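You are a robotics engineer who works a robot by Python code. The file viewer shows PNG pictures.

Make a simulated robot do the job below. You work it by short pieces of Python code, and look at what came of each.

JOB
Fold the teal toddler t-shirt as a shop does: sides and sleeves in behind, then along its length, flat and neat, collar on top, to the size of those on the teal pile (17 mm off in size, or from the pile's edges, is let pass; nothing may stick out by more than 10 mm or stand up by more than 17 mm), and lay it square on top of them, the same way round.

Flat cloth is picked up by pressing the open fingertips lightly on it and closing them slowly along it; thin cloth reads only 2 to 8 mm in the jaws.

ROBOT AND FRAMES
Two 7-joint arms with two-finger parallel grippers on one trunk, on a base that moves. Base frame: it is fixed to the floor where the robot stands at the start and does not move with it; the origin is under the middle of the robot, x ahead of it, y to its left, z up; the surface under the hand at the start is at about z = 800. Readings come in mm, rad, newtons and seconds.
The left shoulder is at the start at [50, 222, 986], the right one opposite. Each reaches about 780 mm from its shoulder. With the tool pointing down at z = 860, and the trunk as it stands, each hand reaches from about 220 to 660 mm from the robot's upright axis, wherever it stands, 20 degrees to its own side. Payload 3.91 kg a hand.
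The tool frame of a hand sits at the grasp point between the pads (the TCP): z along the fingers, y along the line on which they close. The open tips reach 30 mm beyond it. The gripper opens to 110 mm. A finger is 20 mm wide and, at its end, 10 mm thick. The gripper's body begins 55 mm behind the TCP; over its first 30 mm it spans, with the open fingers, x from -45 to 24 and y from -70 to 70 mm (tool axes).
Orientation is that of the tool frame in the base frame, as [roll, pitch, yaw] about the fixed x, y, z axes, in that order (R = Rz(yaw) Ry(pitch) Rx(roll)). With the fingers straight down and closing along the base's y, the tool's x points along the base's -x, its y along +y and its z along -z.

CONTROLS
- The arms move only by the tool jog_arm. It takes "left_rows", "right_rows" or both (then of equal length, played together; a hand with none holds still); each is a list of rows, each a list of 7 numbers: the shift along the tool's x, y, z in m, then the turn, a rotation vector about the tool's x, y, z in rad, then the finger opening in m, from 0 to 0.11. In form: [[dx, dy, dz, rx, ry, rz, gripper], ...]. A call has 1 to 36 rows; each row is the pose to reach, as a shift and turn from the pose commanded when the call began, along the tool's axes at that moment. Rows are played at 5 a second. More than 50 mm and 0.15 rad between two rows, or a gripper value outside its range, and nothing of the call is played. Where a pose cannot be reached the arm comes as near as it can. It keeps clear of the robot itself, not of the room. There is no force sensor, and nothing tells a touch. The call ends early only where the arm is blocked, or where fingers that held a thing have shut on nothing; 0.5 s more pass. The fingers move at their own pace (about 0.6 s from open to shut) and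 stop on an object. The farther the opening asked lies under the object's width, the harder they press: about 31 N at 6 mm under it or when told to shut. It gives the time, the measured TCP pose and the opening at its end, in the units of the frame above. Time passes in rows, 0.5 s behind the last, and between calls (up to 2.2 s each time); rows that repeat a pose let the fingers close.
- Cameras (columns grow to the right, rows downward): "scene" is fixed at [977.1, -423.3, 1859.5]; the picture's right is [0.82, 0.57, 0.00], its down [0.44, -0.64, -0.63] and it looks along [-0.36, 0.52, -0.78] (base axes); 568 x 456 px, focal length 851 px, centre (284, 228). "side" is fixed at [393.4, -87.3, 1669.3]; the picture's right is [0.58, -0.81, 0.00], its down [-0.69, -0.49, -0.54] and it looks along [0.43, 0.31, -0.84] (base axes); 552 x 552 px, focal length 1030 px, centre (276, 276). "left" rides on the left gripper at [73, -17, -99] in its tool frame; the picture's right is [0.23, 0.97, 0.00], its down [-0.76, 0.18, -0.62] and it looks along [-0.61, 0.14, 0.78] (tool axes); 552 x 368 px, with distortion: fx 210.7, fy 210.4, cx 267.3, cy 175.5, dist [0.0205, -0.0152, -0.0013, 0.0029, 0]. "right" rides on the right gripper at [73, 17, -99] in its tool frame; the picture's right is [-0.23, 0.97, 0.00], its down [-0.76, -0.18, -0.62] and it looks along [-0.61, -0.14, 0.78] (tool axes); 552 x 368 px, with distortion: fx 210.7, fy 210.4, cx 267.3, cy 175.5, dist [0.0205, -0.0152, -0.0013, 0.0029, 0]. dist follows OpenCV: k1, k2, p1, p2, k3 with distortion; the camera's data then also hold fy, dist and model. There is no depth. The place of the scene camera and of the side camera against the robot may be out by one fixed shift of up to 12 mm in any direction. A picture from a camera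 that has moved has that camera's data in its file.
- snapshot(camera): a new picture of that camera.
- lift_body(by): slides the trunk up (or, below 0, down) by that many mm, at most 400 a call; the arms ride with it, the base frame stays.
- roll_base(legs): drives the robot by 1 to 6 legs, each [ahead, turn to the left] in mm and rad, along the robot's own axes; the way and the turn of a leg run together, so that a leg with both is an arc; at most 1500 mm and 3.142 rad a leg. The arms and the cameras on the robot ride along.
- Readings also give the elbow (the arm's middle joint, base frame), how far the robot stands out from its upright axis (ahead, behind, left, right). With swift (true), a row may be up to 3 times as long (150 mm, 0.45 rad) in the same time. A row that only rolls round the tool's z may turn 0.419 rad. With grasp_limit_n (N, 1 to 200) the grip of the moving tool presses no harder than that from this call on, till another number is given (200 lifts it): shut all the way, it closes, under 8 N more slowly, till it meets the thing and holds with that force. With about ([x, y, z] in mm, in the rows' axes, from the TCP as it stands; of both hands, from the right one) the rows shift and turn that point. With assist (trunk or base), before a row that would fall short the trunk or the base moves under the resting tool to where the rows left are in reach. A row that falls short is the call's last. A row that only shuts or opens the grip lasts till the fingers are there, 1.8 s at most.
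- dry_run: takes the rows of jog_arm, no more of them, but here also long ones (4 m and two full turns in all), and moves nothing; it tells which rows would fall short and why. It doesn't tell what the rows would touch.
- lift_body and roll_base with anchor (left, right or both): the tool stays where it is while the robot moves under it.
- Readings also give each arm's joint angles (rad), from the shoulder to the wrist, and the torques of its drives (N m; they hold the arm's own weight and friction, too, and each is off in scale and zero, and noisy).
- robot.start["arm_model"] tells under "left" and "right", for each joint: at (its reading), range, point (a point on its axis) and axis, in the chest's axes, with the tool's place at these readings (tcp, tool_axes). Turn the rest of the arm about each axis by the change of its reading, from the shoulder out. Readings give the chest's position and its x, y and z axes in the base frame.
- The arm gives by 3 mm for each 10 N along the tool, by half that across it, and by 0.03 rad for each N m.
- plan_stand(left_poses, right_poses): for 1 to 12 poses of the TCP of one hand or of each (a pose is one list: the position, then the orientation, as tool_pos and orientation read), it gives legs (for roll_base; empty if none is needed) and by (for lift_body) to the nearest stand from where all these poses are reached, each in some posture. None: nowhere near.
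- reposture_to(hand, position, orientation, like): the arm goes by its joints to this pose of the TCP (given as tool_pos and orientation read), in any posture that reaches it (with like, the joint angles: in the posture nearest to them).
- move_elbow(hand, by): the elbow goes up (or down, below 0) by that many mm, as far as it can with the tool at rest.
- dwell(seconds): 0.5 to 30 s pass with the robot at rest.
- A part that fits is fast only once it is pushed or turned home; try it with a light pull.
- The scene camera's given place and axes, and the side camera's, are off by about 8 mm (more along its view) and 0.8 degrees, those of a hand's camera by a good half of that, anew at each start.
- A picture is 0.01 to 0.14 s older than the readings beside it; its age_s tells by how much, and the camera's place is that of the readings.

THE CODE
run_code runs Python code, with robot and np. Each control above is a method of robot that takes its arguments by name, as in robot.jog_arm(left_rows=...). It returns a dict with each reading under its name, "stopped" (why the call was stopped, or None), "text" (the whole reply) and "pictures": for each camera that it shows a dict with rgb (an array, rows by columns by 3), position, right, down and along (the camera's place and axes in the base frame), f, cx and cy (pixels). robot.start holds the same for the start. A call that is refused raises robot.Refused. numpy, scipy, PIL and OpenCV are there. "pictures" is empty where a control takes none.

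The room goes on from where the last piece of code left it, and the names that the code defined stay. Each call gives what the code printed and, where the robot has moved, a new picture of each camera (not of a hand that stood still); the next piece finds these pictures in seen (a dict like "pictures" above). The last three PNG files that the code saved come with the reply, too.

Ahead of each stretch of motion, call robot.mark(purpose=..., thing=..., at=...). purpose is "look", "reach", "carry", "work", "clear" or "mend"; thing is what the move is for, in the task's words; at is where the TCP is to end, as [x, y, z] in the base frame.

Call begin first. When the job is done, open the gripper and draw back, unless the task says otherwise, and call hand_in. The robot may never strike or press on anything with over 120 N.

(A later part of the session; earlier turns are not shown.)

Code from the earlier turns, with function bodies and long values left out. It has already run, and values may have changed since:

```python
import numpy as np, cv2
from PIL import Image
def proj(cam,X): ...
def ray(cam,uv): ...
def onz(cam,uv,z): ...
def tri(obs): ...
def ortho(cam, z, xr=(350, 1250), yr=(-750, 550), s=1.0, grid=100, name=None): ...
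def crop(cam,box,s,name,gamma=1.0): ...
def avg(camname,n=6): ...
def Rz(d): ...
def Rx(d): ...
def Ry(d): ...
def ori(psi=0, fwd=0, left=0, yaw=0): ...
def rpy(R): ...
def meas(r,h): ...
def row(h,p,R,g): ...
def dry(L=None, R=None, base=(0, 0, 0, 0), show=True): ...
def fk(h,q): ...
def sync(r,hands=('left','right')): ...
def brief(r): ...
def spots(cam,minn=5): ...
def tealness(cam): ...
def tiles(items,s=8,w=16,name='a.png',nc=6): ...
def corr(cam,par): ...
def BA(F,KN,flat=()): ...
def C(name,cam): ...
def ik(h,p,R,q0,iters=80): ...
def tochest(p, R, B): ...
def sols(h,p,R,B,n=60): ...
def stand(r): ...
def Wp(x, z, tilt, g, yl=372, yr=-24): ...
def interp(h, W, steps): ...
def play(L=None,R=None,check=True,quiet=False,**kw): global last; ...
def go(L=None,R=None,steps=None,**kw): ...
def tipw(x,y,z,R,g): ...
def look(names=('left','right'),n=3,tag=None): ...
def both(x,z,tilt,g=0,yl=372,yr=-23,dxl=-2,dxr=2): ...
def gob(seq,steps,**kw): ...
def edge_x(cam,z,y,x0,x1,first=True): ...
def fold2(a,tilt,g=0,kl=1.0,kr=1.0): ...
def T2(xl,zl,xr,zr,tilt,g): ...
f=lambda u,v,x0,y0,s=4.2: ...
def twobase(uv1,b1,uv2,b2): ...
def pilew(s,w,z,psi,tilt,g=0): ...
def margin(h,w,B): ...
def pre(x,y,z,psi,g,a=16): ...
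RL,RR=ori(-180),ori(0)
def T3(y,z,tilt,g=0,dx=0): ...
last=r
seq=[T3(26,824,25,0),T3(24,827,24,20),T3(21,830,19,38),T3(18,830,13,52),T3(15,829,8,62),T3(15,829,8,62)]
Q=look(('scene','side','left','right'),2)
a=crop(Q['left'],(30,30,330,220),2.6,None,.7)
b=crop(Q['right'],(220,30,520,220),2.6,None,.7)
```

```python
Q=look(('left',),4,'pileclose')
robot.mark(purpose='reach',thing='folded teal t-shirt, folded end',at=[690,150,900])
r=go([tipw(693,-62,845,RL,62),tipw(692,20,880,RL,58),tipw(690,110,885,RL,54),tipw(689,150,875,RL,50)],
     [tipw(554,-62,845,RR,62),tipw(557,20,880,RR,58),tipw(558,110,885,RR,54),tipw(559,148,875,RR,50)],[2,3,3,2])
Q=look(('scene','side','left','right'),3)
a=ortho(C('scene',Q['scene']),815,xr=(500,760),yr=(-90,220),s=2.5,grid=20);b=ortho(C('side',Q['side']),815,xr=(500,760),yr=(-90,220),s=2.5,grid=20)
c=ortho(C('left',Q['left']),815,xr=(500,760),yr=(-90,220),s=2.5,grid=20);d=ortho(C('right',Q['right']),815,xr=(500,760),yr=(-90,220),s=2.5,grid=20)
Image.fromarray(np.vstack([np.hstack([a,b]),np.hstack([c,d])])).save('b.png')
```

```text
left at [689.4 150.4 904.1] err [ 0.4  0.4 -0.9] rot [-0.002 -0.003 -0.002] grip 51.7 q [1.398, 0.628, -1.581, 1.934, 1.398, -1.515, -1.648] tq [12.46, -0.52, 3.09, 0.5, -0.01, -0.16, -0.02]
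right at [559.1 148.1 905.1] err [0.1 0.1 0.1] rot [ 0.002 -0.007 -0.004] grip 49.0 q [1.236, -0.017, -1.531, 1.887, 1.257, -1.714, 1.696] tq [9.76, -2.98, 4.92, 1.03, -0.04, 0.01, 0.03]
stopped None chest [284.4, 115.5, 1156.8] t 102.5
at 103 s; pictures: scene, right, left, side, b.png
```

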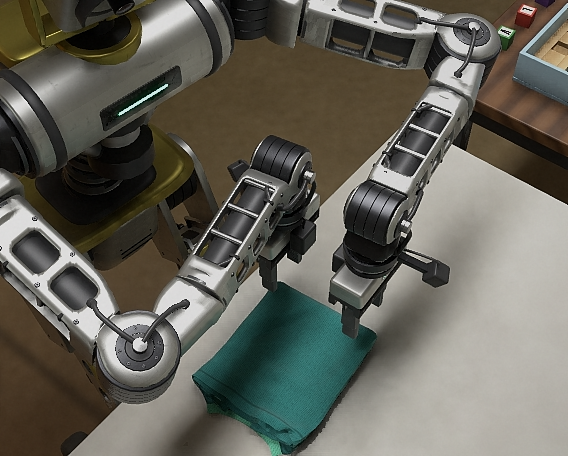

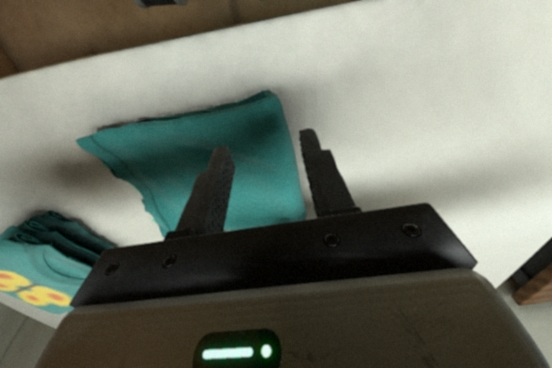

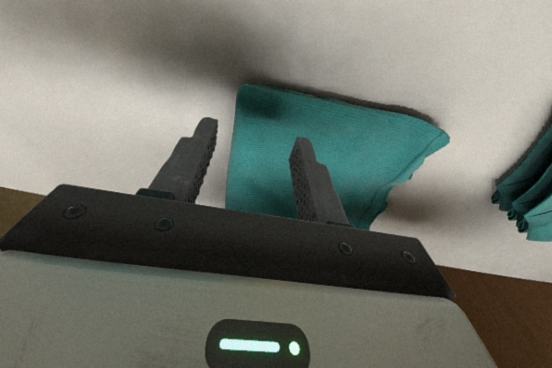

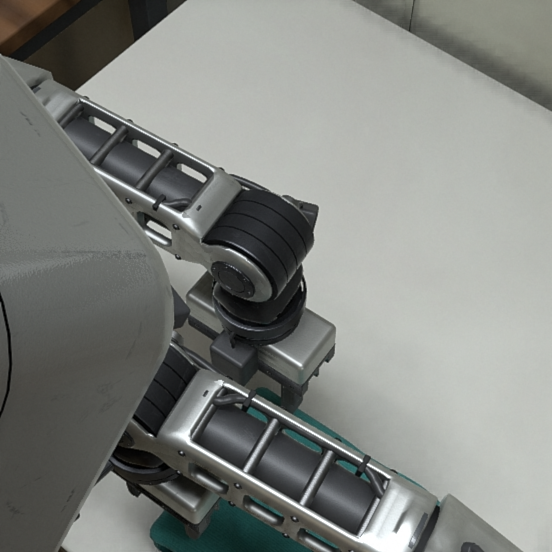

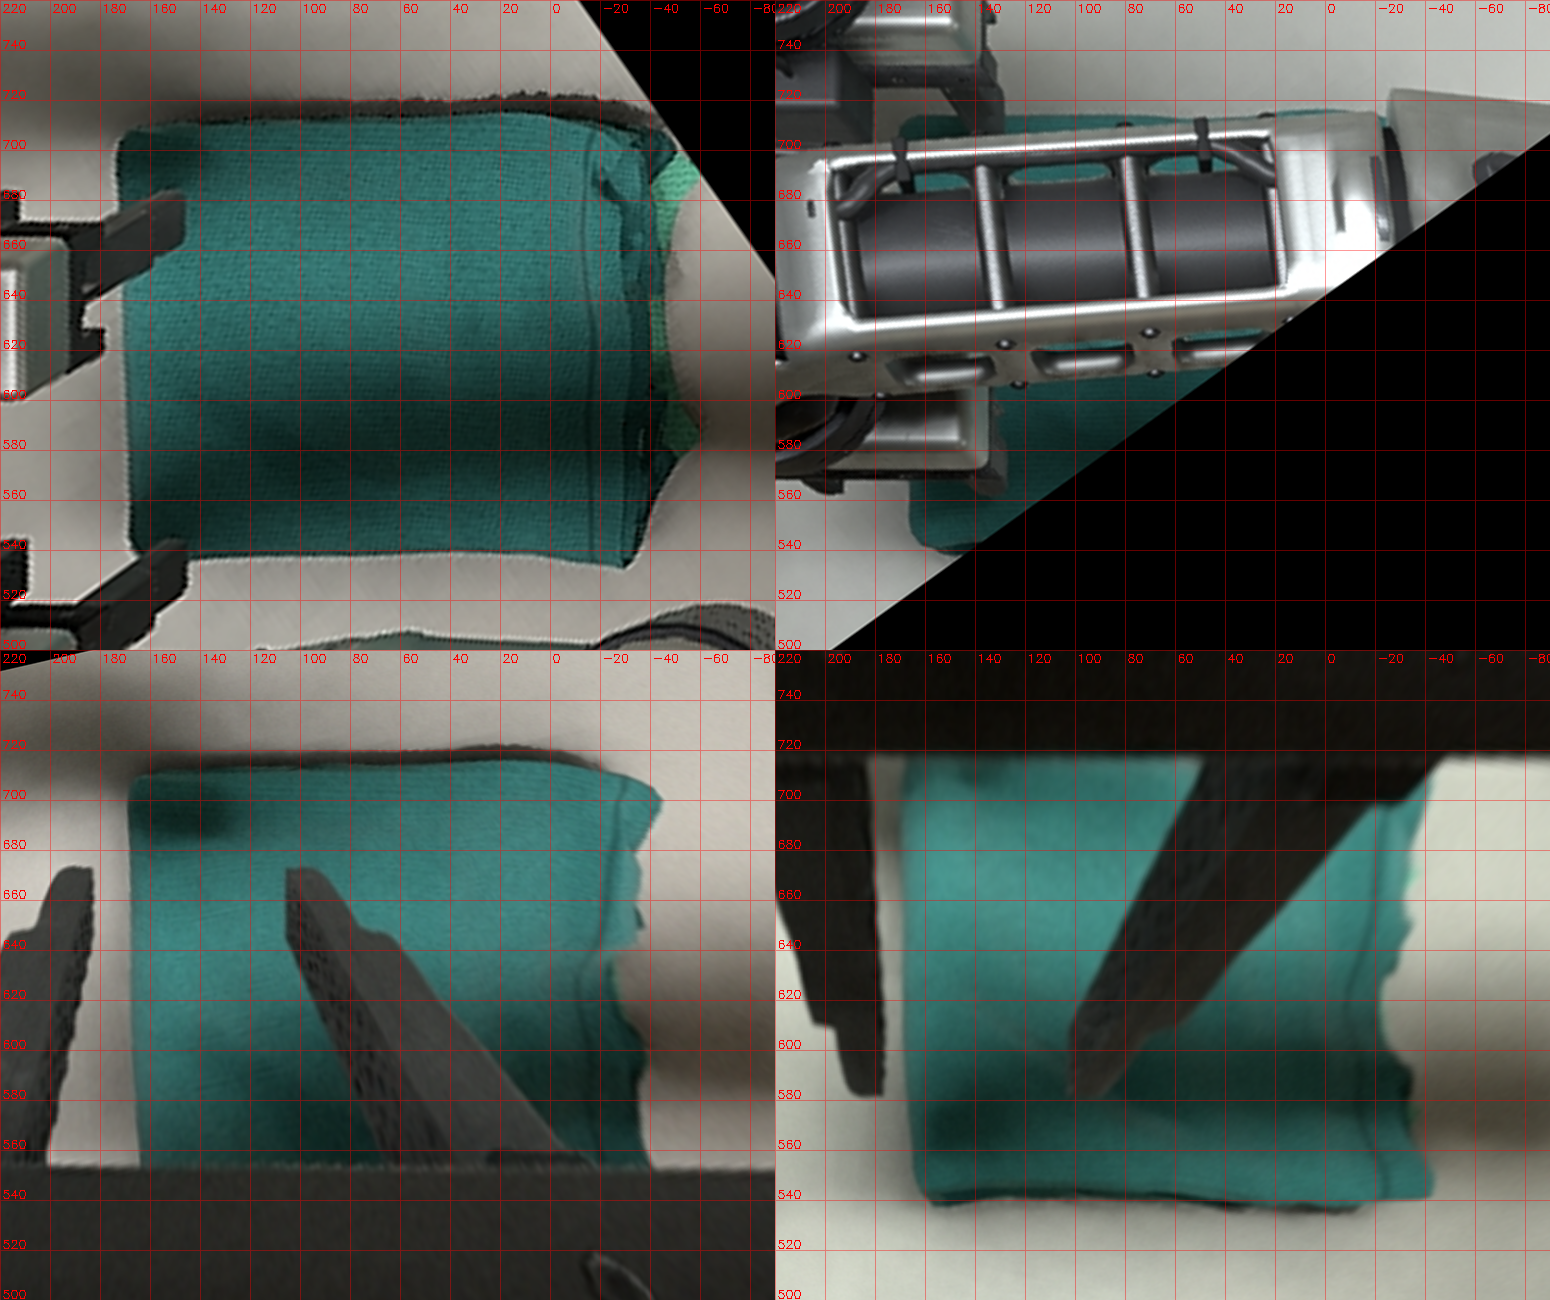

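```python
def scoop(x,yi,zi,w,th,psi,g=None):
    t=np.radians(th); return tipw(x,yi+w/2*np.cos(t),zi-w/2*np.sin(t),ori(psi,left=-th),w if g is None else g)
robot.mark(purpose='work',thing='folded teal t-shirt: pinch the folded end',at=[691,153,833])
L=interp('left',[scoop(691,137,835,43,8,-180),scoop(691,137,814,43,8,-180),scoop(691,137,806,43,8,-180)],[2,2,2])
R=interp('right',[scoop(559,134,835,43,8,0),scoop(559,134,814,43,8,0),scoop(559,134,806,43,8,0)],[2,2,2])
r=play(L,R)
Q=look(('left','right'),2)
a=crop(Q['left'],(170,70,350,200),4.2,None,.6);b=crop(Q['right'],(170,70,350,200),4.2,None,.6)
Image.fromarray(np.hstack([a,b])).save('a.png')
```

```text
left at [691.4 162.1 834.2] err [ 0.4 -0.4  1.5] rot [-0.002 -0.007 -0.002] grip 42.6 q [1.225, 0.728, -1.614, 1.913, 1.251, -1.264, -1.745] tq [9.02, 0.69, 1.87, 0.95, -0.14, 0.14, -0.07]
right at [558.9 160.  834.6] err [-0.1  0.5  1.9] rot [-0.005 -0.004 -0.004] grip 43.3 q [1.155, -0.138, -1.7, 1.672, 1.164, -1.693, 1.663] tq [8.15, -3.08, 3.27, 1.17, -0.05, 0.14, 0.0]
stopped None chest [283.8, 115.5, 1157.1] t 104.0
at 104 s; pictures: scene, right, left, side, a.png
```

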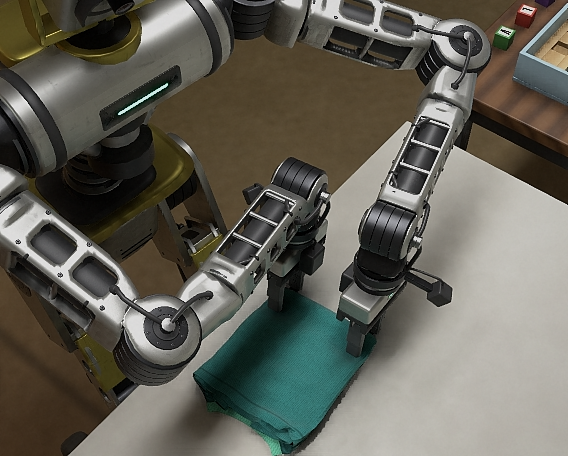

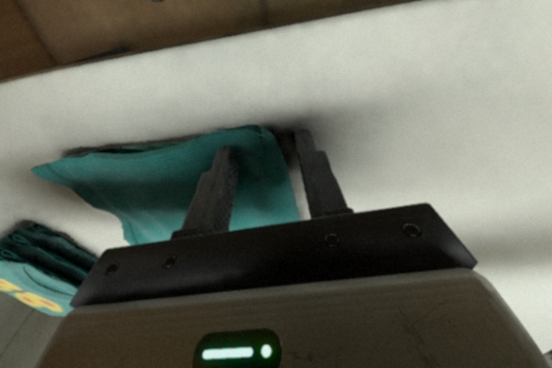

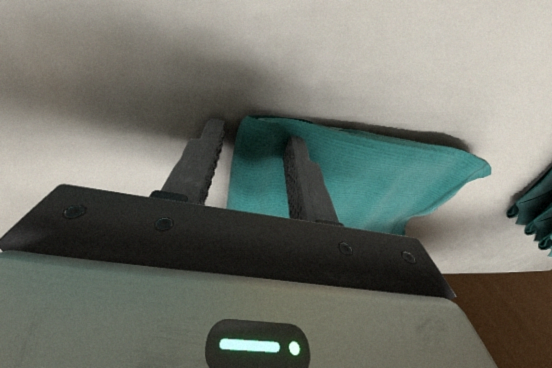

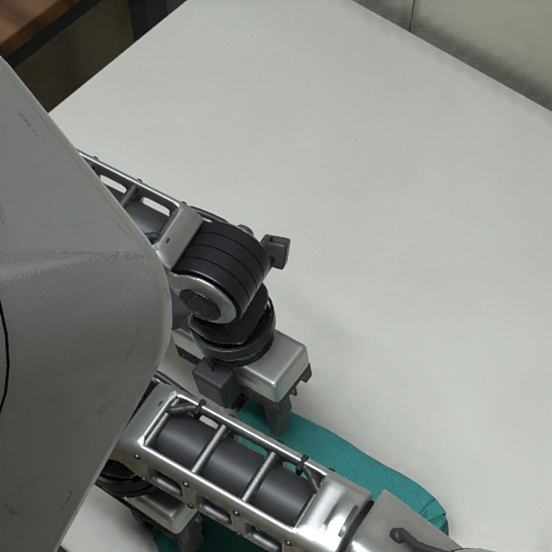

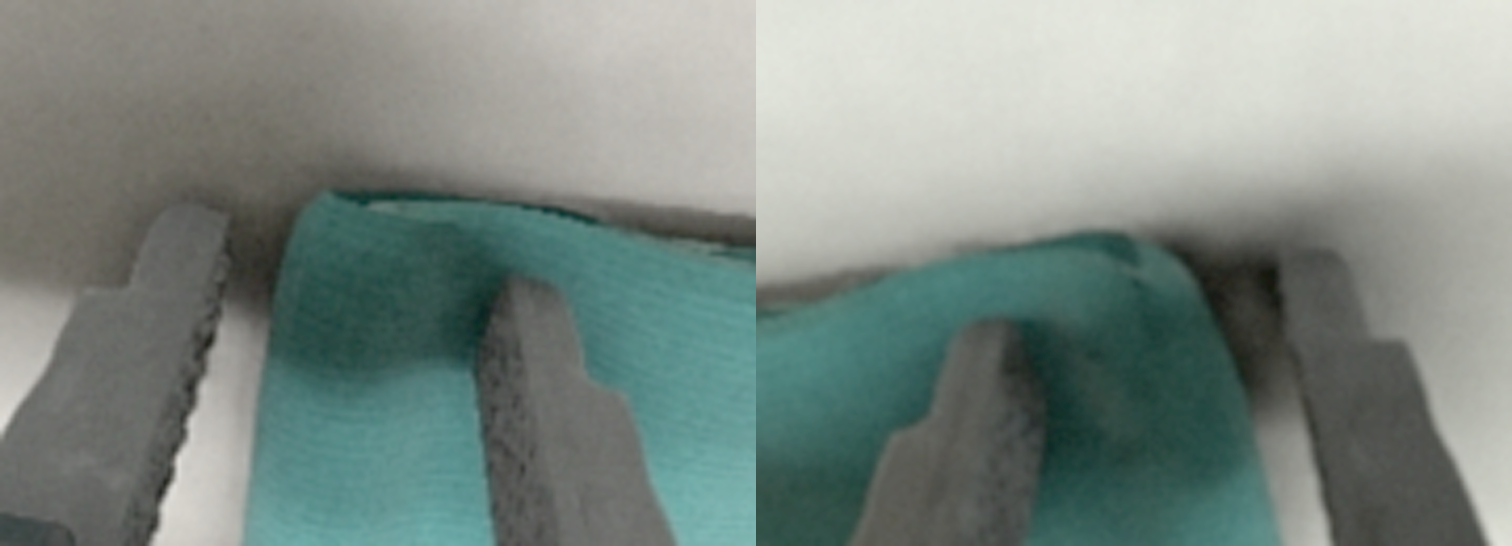

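```python
L=[];R=[]
for w,th,g in((37,8.5,37),(32,9.5,32),(27,11,27),(22,12.5,22),(17,14.5,17),(13,16,12),(12,17,6),(12,17,0),(12,17,0)):
    L.append(scoop(691,136,805.3,w,th,-180,g));R.append(scoop(559,133,805.3,w,th,0,g))
r=play(L,R)
Q=look(('left','right','scene'),3)
a=crop(Q['left'],(190,80,330,190),5.4,None,.6);b=crop(Q['right'],(190,80,330,190),5.4,None,.6)
Image.fromarray(np.hstack([a,b])).save('a.png')
crop(Q['scene'],(180,260,400,456),5,'b.png',0.7)
```

```text
left at [691.7 150.4 835.9] err [ 0.7 -0.1  3.7] rot [-0.007 -0.002 -0.002] grip 8.0 q [1.171, 0.784, -1.567, 1.927, 1.276, -1.117, -1.808] tq [8.41, 1.2, 1.41, 0.64, -0.31, 0.11, -0.02]
right at [559.6 148.8 836.3] err [0.6 1.3 4.1] rot [ 0.002 -0.007  0.002] grip 8.4 q [1.175, -0.197, -1.733, 1.606, 1.201, -1.805, 1.665] tq [6.59, -2.27, 1.29, 0.88, 0.5, 0.12, -0.01]
stopped None chest [283.6, 115.6, 1156.9] t 110.6
at 111 s; pictures: scene, right, left, side, a.png, b.png
```

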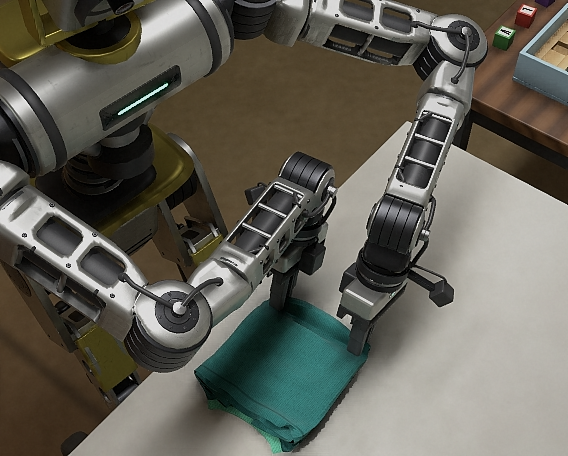

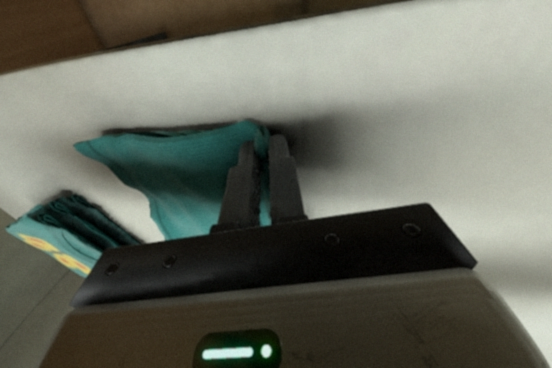

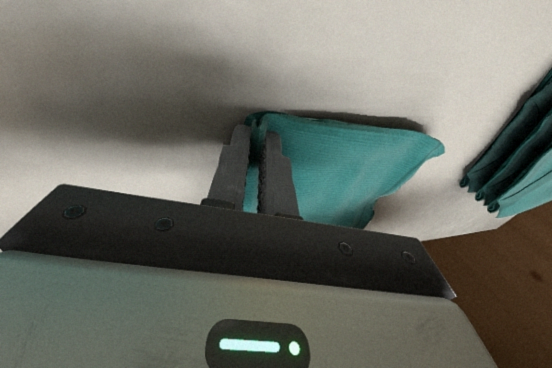

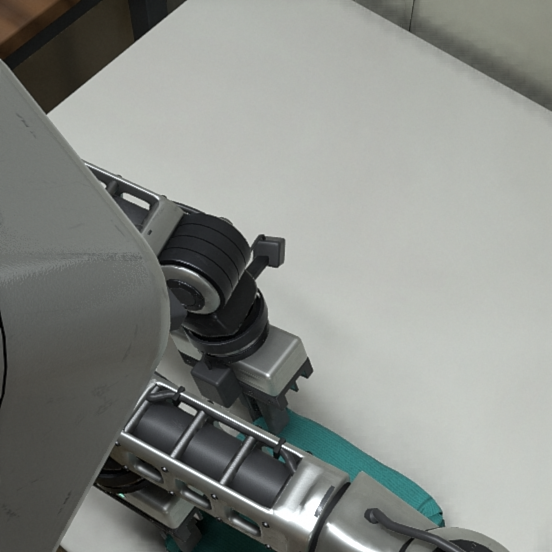

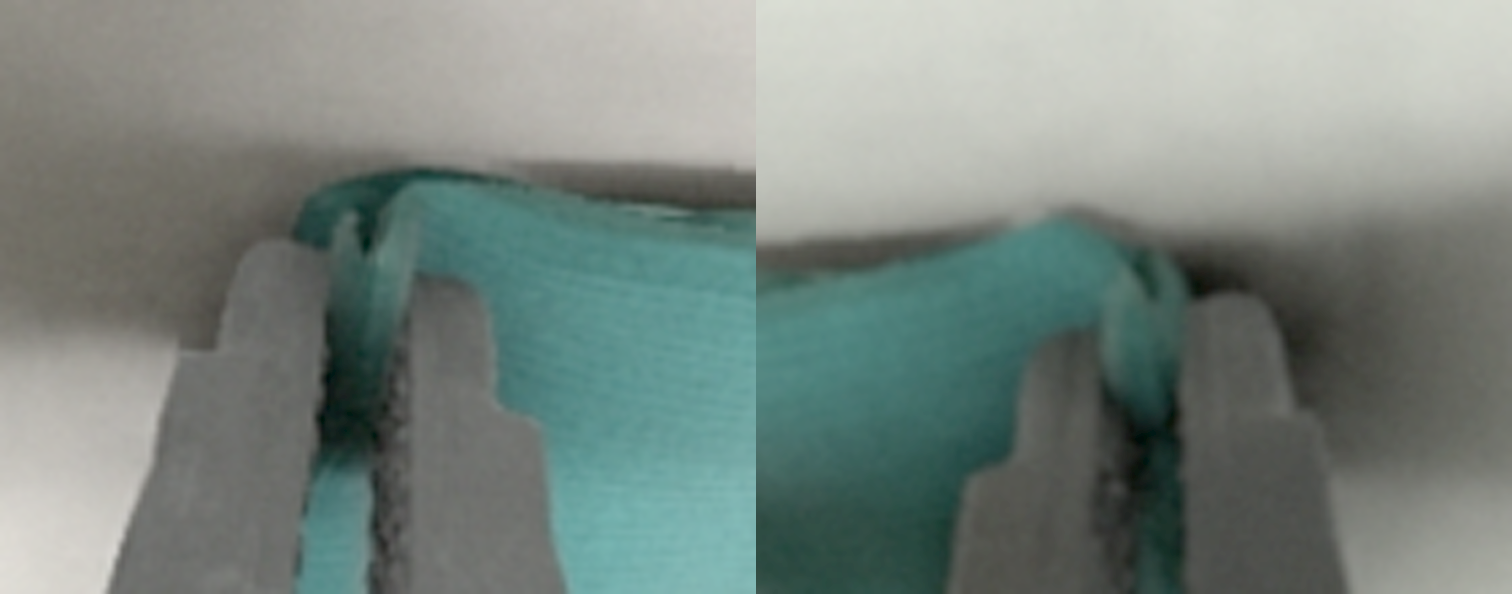

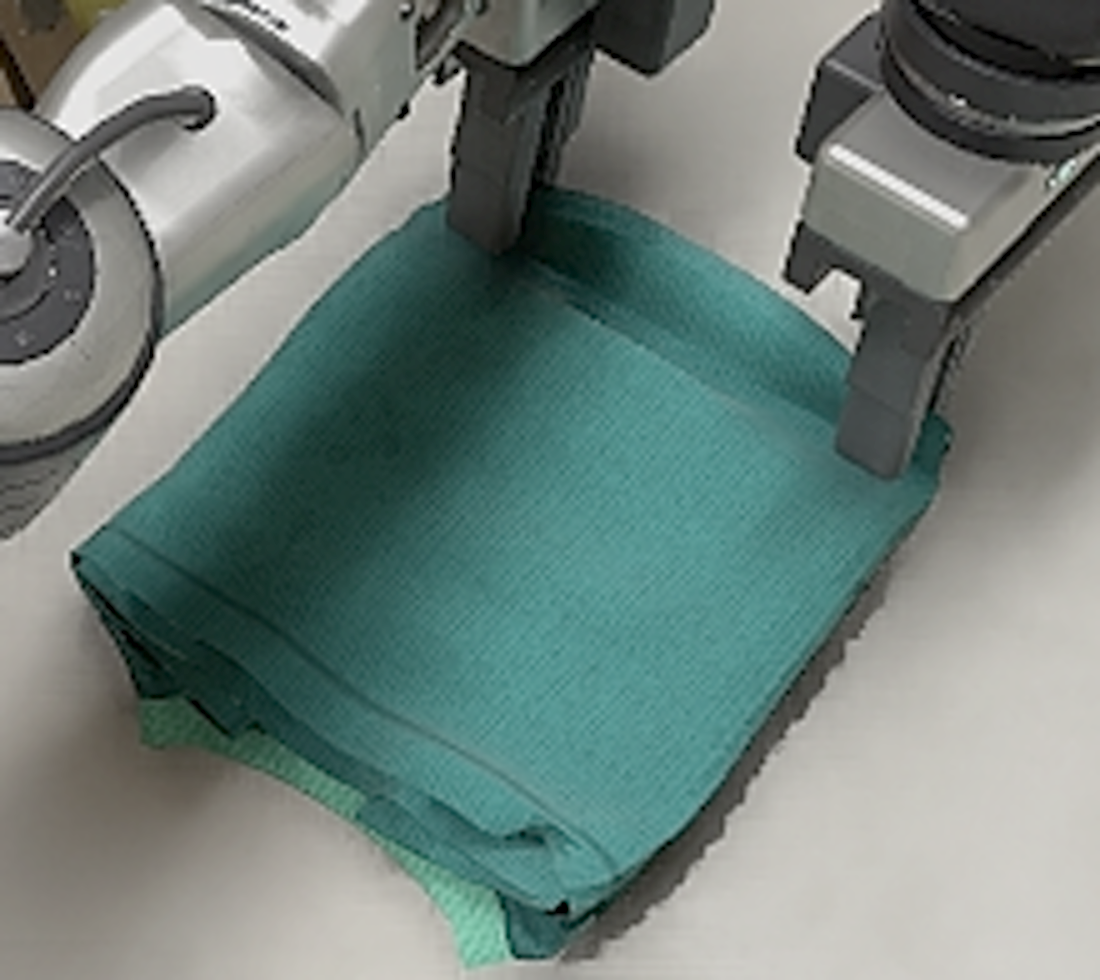

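```python
def T4(y,z,tilt,g=0,dx=0,dy=3): return (tipw(691+dx,y+dy/2,z,ori(-180,left=tilt),g),tipw(559+dx,y-dy/2,z,ori(0,left=tilt),g))
robot.mark(purpose='carry',thing='folded teal t-shirt',at=[691,160,1075])
r=gob([T4(140,830,-15),T4(140,900,-6),T4(150,980,4),T4(165,1045,12)],[2,3,3,4])
Q=look(('scene','side','left','right'),3)
a=crop(Q['left'],(170,0,390,200),3.5,None,.6);b=crop(Q['right'],(150,0,370,200),3.5,None,.6)
Image.fromarray(np.hstack([a,b])).save('a.png')
```

```text
left at [ 691.1  160.5 1073.9] err [ 0.1  0.2 -0.4] rot [-0.005  0.003  0.   ] grip 7.2 q [1.915, 0.517, -1.639, 1.82, 1.871, -1.803, -1.665] tq [12.85, 0.01, 3.15, -1.81, -0.17, -0.45, -0.05]
right at [ 558.4  157.2 1074.8] err [-0.6 -0.1  0.5] rot [-0.002 -0.     0.002] grip 7.6 q [1.541, 0.003, -1.187, 1.93, 1.642, -1.735, 1.749] tq [10.5, -0.29, 5.04, -0.6, 0.06, 0.32, -0.07]
stopped None chest [284.4, 115.5, 1156.5] t 113.5
at 114 s; pictures: scene, right, left, side, a.png
```

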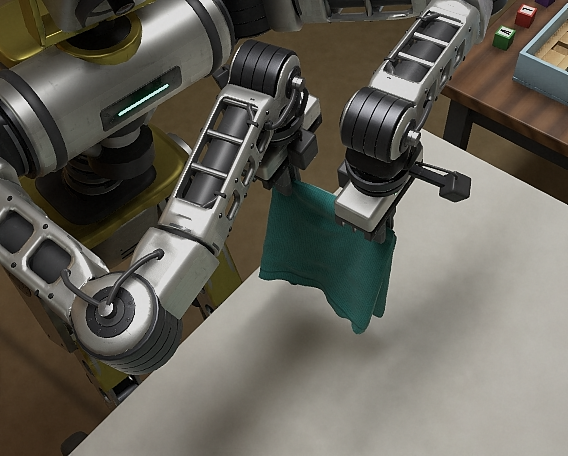

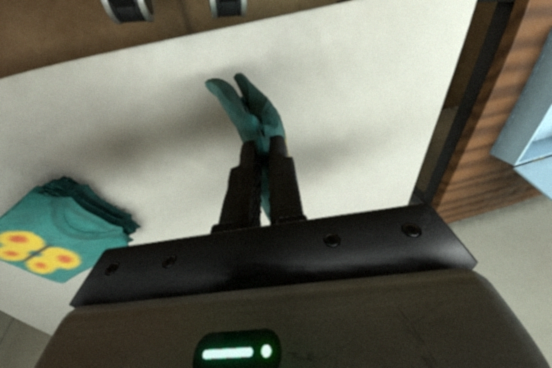

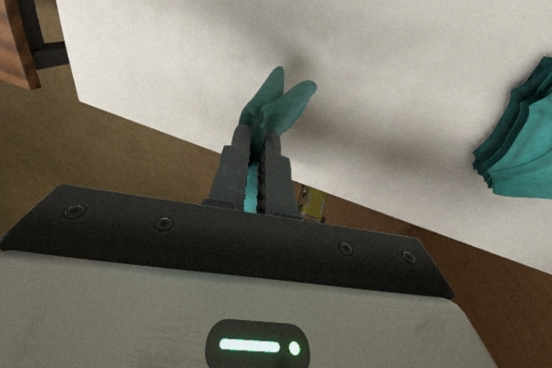

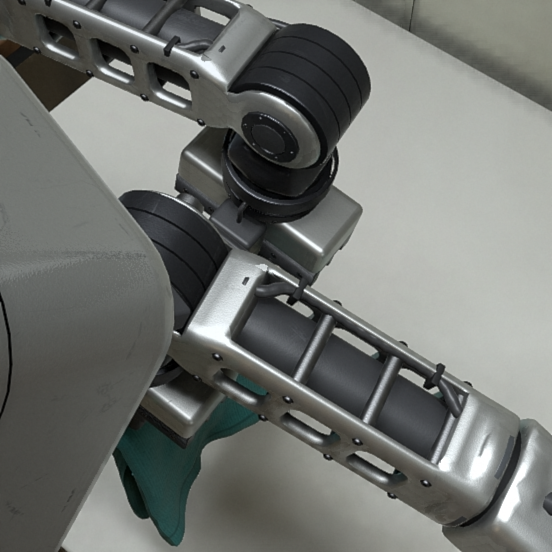

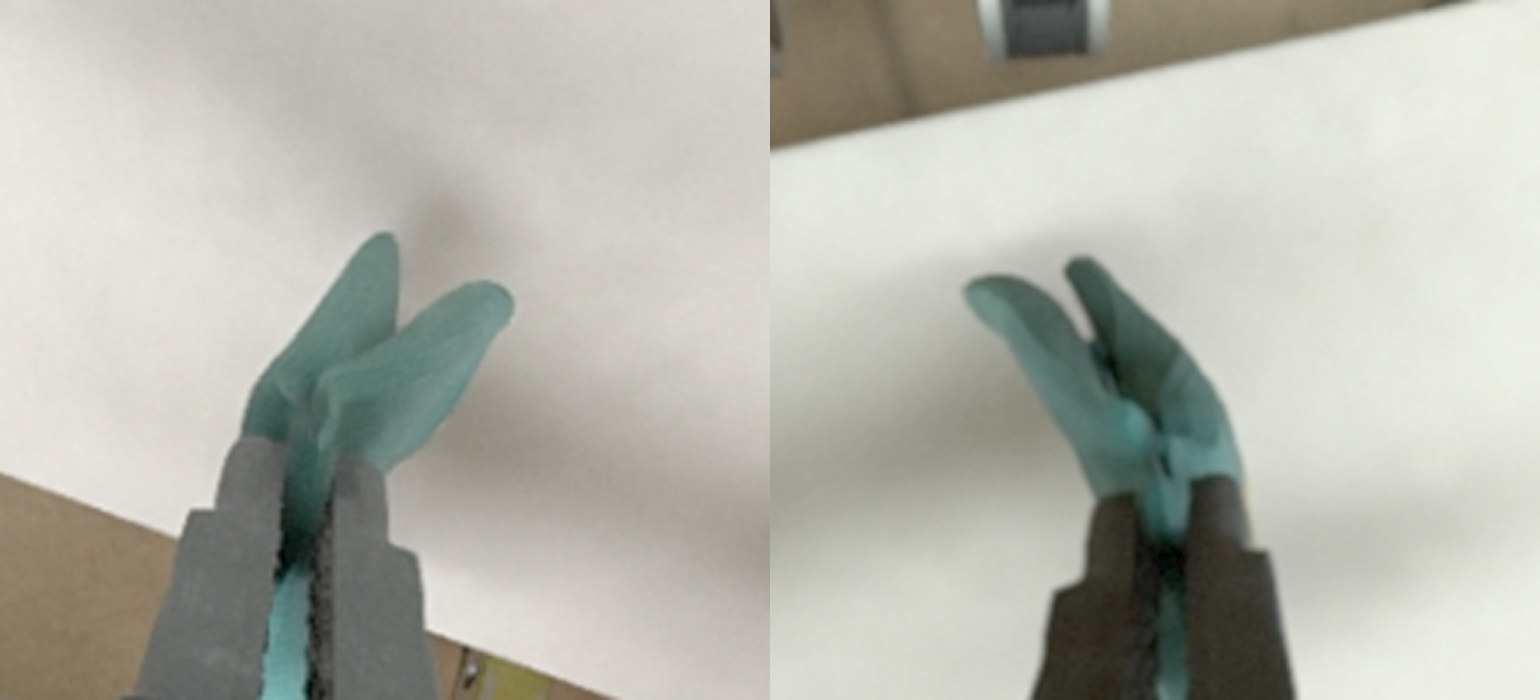

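```python
cl,cr,cs,ci=[C(k,Q[k]) for k in('left','right','scene','side')]
A=np.array
print('hem far',tri([(cl,A([313,81.])),(cs,A([360.5,334.]))]))
print('sh far',tri([(cl,A([280,66.])),(cs,A([380,317.]))]))
print('hem near',tri([(cr,A([207,81.])),(ci,A([176,546.])),(cs,A([260,277.]))]))
print('sh near',tri([(cr,A([238,73.5])),(ci,A([144,518.]))]))
for h,c,uv in(('left',cl,(254,156)),('right',cr,(261.5,153.5))):
    p,R=meas(last,h); d=R.T@ray(c,A(uv,float)); o=R.T@(c['position']-p)
    print(h,[(xx,(o+d*(xx-o[0])/d[0]).round(1).tolist()) for xx in(10,14,18,22)])
a=crop(Q['scene'],(240,160,420,350),4.4,None,.6);b=crop(Q['side'],(100,362,280,552),4.4,None,.6)
Image.fromarray(np.hstack([a,b])).save('a.png')
```

```text
hem far (array([701.34165493, 131.69555036, 863.76334211]), [array([-0.2,  0.9]), array([0.7, 0.4])])
sh far (array([703.84346505, 180.81924177, 845.64467043]), [array([-0.1,  0.8]), array([0.6, 0.3])])
hem near (array([537.76918411, 124.65182379, 871.19431693]), [array([-0.9, -0. ]), array([-1.5, -1. ]), array([0.1, 0.5])])
sh near (array([546.4774182 , 168.04280979, 840.03690649]), [array([0.1, 0.3]), array([-0.3,  0.4])])
left [(10, [10.0, 0.1, -0.4]), (14, [14.0, -0.5, -6.5]), (18, [18.0, -1.0, -12.6]), (22, [22.0, -1.5, -18.7])]
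right [(10, [10.0, 0.5, 10.0]), (14, [14.0, 1.6, 3.5]), (18, [18.0, 2.7, -3.0]), (22, [22.0, 3.8, -9.5])]
at 114 s; pictures: a.png
```

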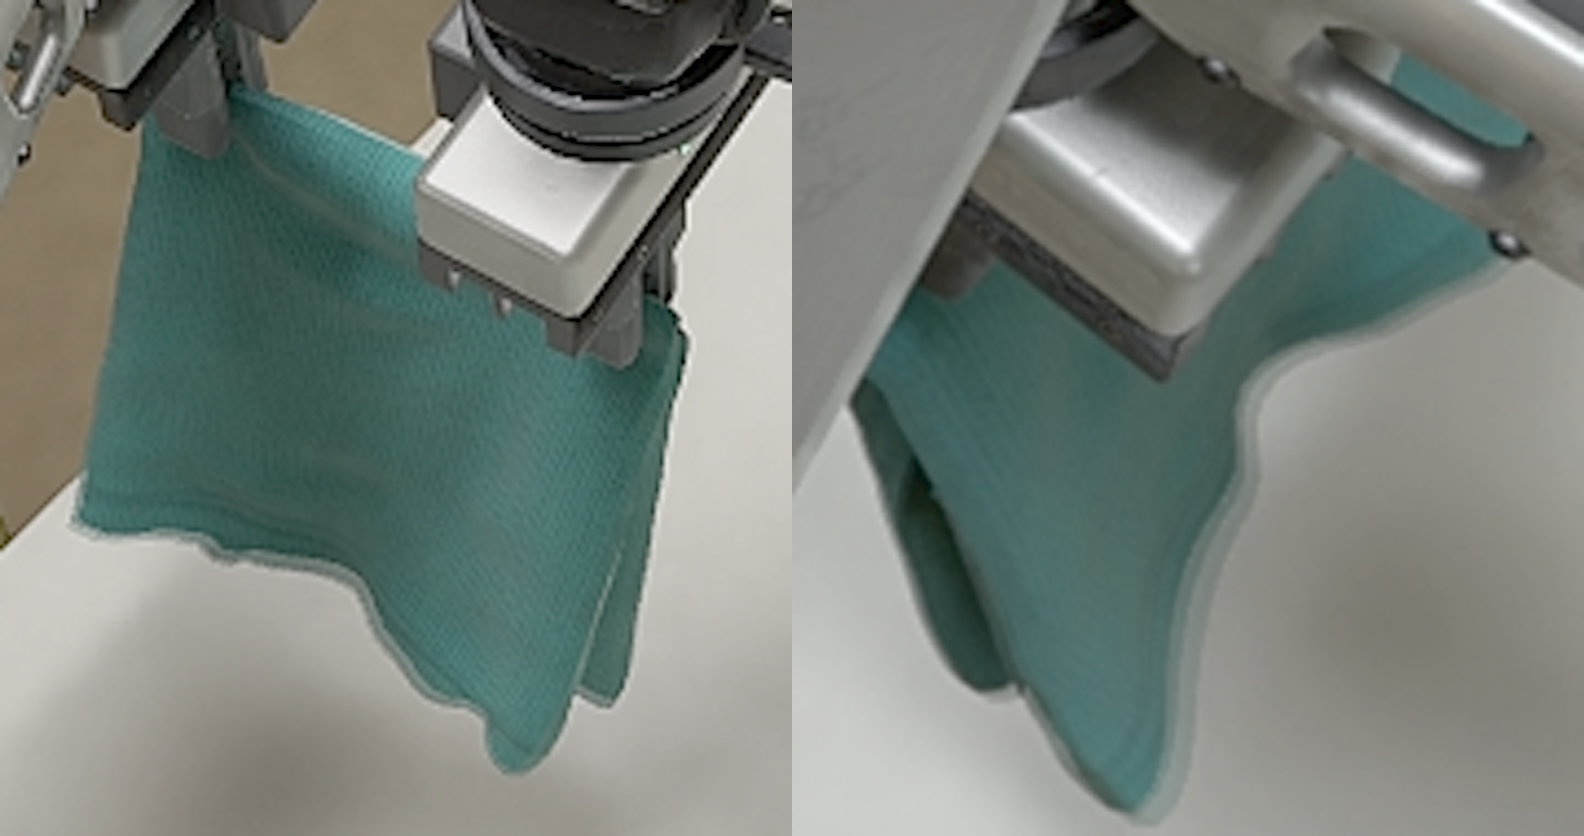

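```python
robot.mark(purpose='mend',thing='folded teal t-shirt: lay it collar up to re-grip its fold at the right length',at=[691,-3,840])
r=gob([T4(290,1040,28),T4(270,1018,28),T4(245,995,28),T4(220,976,28),T4(168,968,28),T4(125,935,28)],[6,2,1,1,3,2])
Q=look(('left','right'),1)
a=crop(Q['left'],(170,0,420,200),3.1,None,.6);b=crop(Q['right'],(120,0,370,200),3.1,None,.6)
Image.fromarray(np.hstack([a,b])).save('a.png')
```

```text
left at [691.2 111.9 960.9] err [ 0.2 -0.5 -0.6] rot [-0.002 -0.002  0.002] grip 7.2 q [1.859, 0.12, -2.011, 1.59, 1.852, -1.663, -1.609] tq [13.94, 1.8, 2.42, -1.7, -0.2, -0.62, 0.02]
right at [558.7 109.5 961.5] err [-0.3  0.1  0. ] rot [-0.002 -0.005  0.002] grip 7.6 q [1.204, 0.41, -1.346, 2.217, 1.344, -1.337, 1.553] tq [10.75, -1.77, 4.35, 1.31, 0.1, 0.39, 0.0]
stopped None chest [284.5, 115.5, 1157.4] t 117.7
at 118 s; pictures: scene, right, left, side, a.png
```

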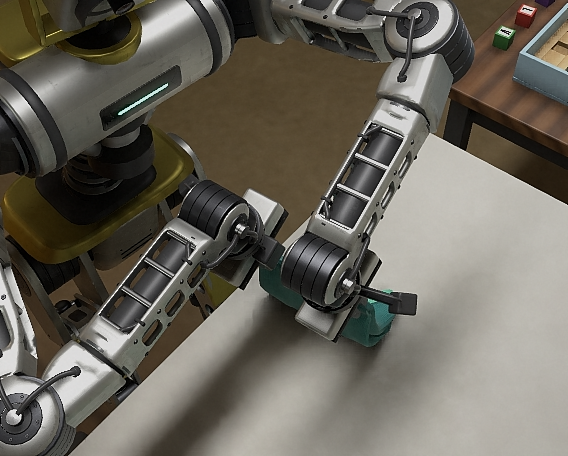

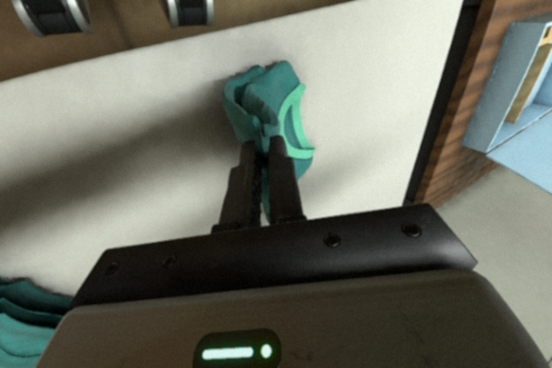

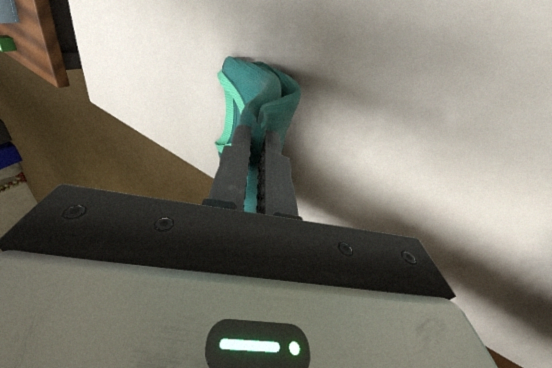

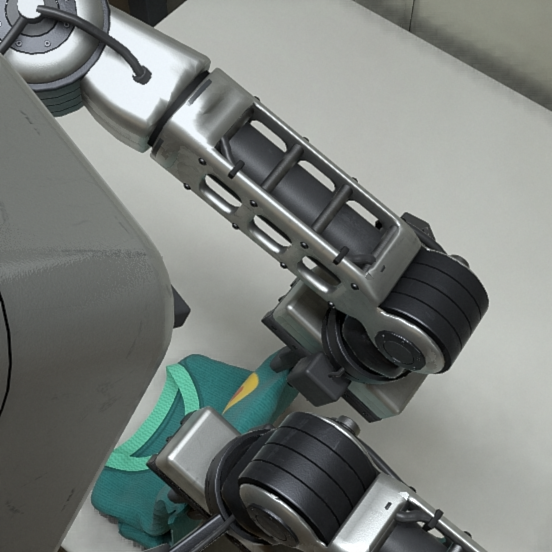

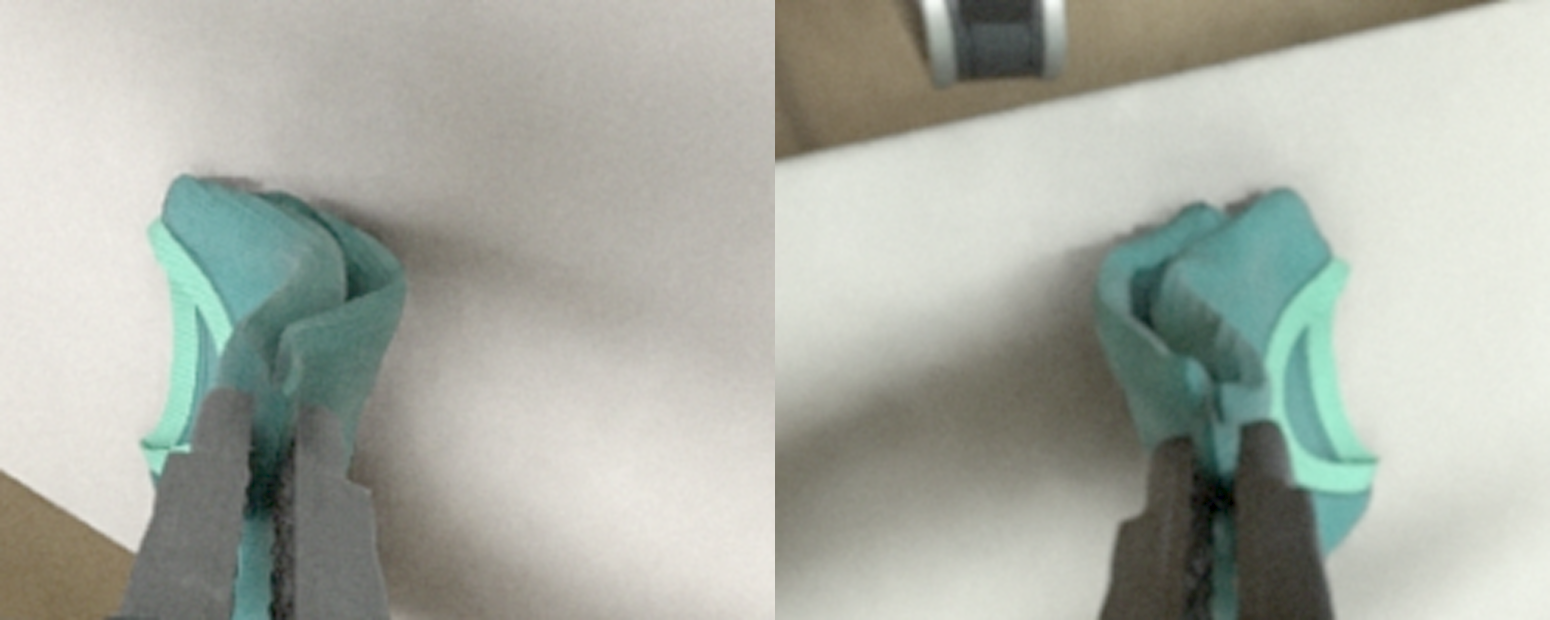

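```python
ci=C('side',seen['side']);print(onz(ci,(167,367),820))
r=gob([T4(75,885,28),T4(32,840,29),T4(8,814,30)],[3,2,2])
Q=look(('scene','side','left','right'),2)
def four(Q,z,xr,yr,s=2.5,name='b.png'):
    t=[ortho(C(k,Q[k]),z,xr=xr,yr=yr,s=s,grid=20) for k in('scene','side','left','right')]
    Image.fromarray(np.vstack([np.hstack(t[:2]),np.hstack(t[2:])])).save(name)
four(Q,818,(500,760),(-50,260))
```

```text
[675.29770807 249.36862296 820.        ]
left at [691.6  -6.  840.4] err [ 0.6 -0.5  0.4] rot [-0.002  0.002  0.   ] grip 7.6 q [1.457, -0.368, -2.079, 0.826, 1.714, -1.67, -1.773] tq [13.17, -1.18, 1.01, -1.33, -0.25, -0.12, 0.03]
right at [559.1  -8.1 840.3] err [0.1 0.4 0.3] rot [-0.    -0.     0.004] grip 7.6 q [0.929, 0.869, -1.44, 2.18, 1.285, -1.042, 1.037] tq [7.62, 2.19, 2.93, 2.25, 0.13, 0.09, -0.02]
stopped None chest [284.1, 115.5, 1155.8] t 119.7
at 120 s; pictures: scene, right, left, side, b.png
```

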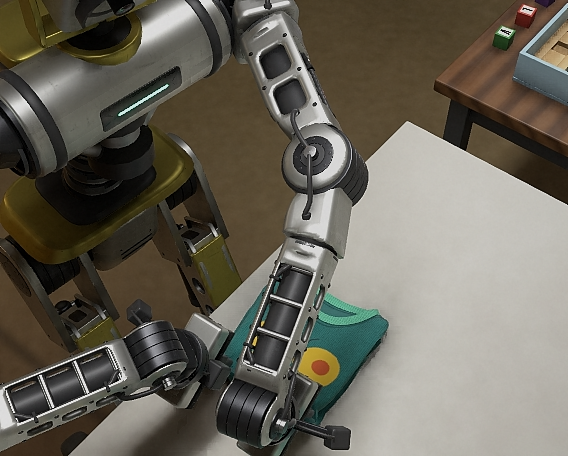

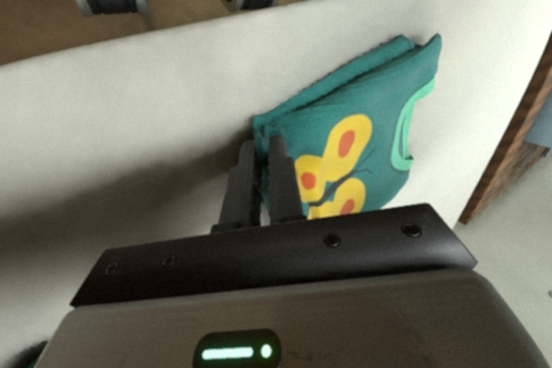

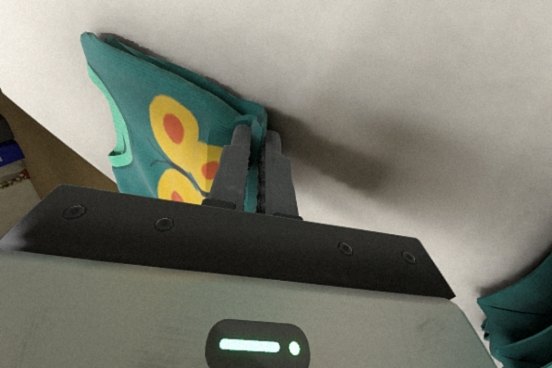

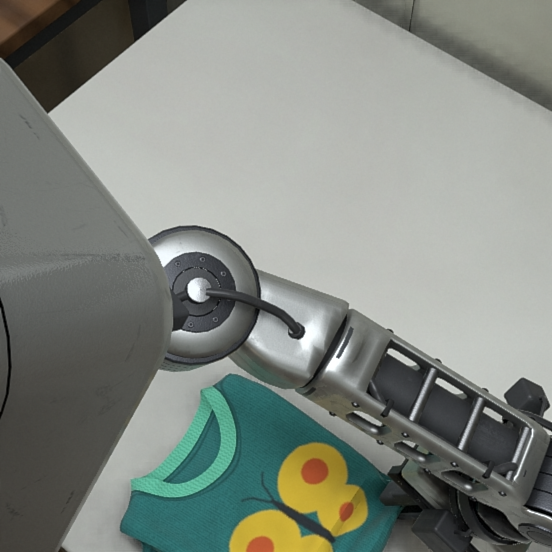

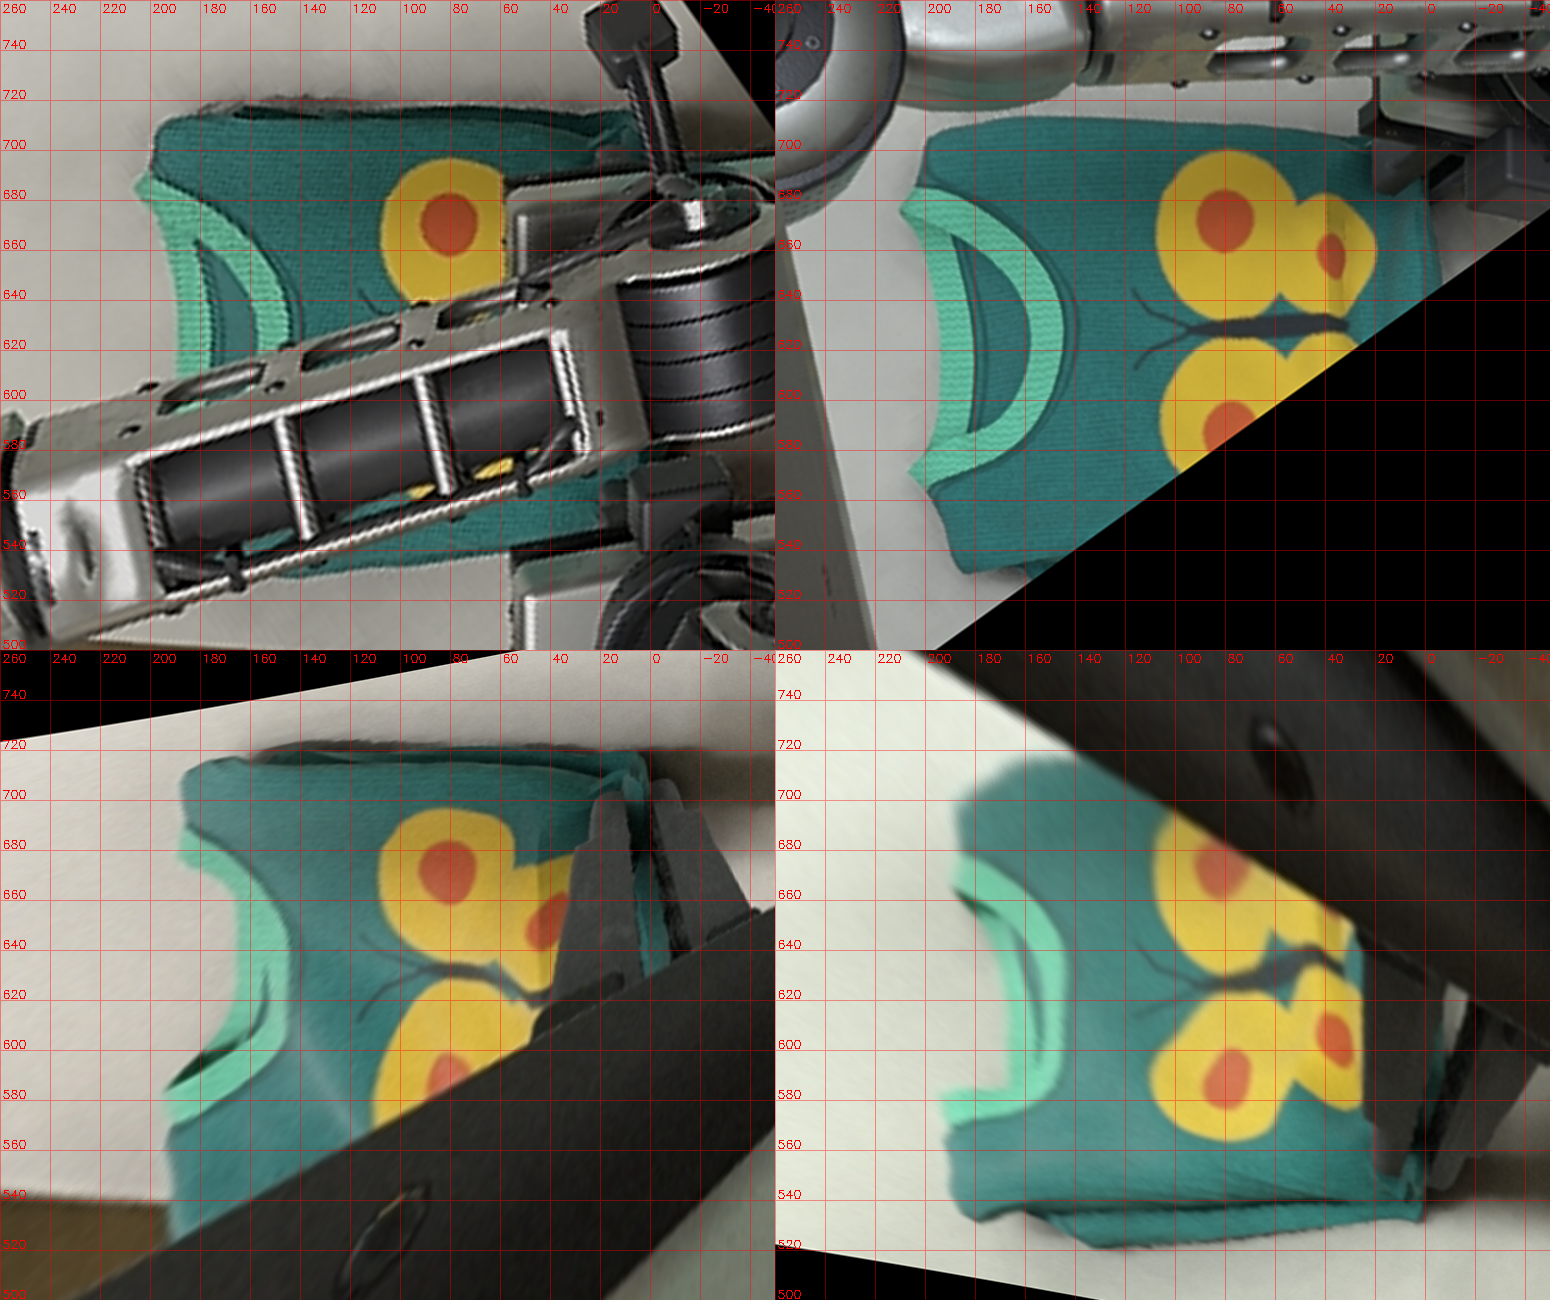

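```python
r=gob([T4(7,818,30,22),T4(4,822,28,38),T4(-32,825,20,42),T4(-28,850,12,43),T4(-5,872,8,43)],[1,1,3,2,2])
Q=look(('scene','side','left','right'),3)
four(Q,818,(500,760),(-50,260))
a=crop(Q['left'],(60,20,330,220),2.8,None,.7);b=crop(Q['right'],(220,20,490,220),2.8,None,.7)
Image.fromarray(np.hstack([a,b])).save('a.png')
```

```text
left at [691.6  -8.  901.4] err [ 0.6 -0.3 -0.3] rot [-0.     0.    -0.004] grip 43.3 q [1.637, -0.04, -1.888, 1.339, 1.707, -1.415, -1.616] tq [13.45, 0.6, 2.61, -1.64, -0.02, -0.36, -0.09]
right at [559.2 -10.7 901.7] err [ 0.2 -0.  -0. ] rot [-0.002 -0.004  0.   ] grip 42.6 q [1.189, 0.654, -1.452, 2.269, 1.283, -1.536, 1.4] tq [9.21, 0.66, 3.51, 1.47, -0.05, 0.18, -0.08]
stopped None chest [284.4, 115.5, 1156.9] t 122.5
at 123 s; pictures: scene, right, left, side, b.png, a.png
```

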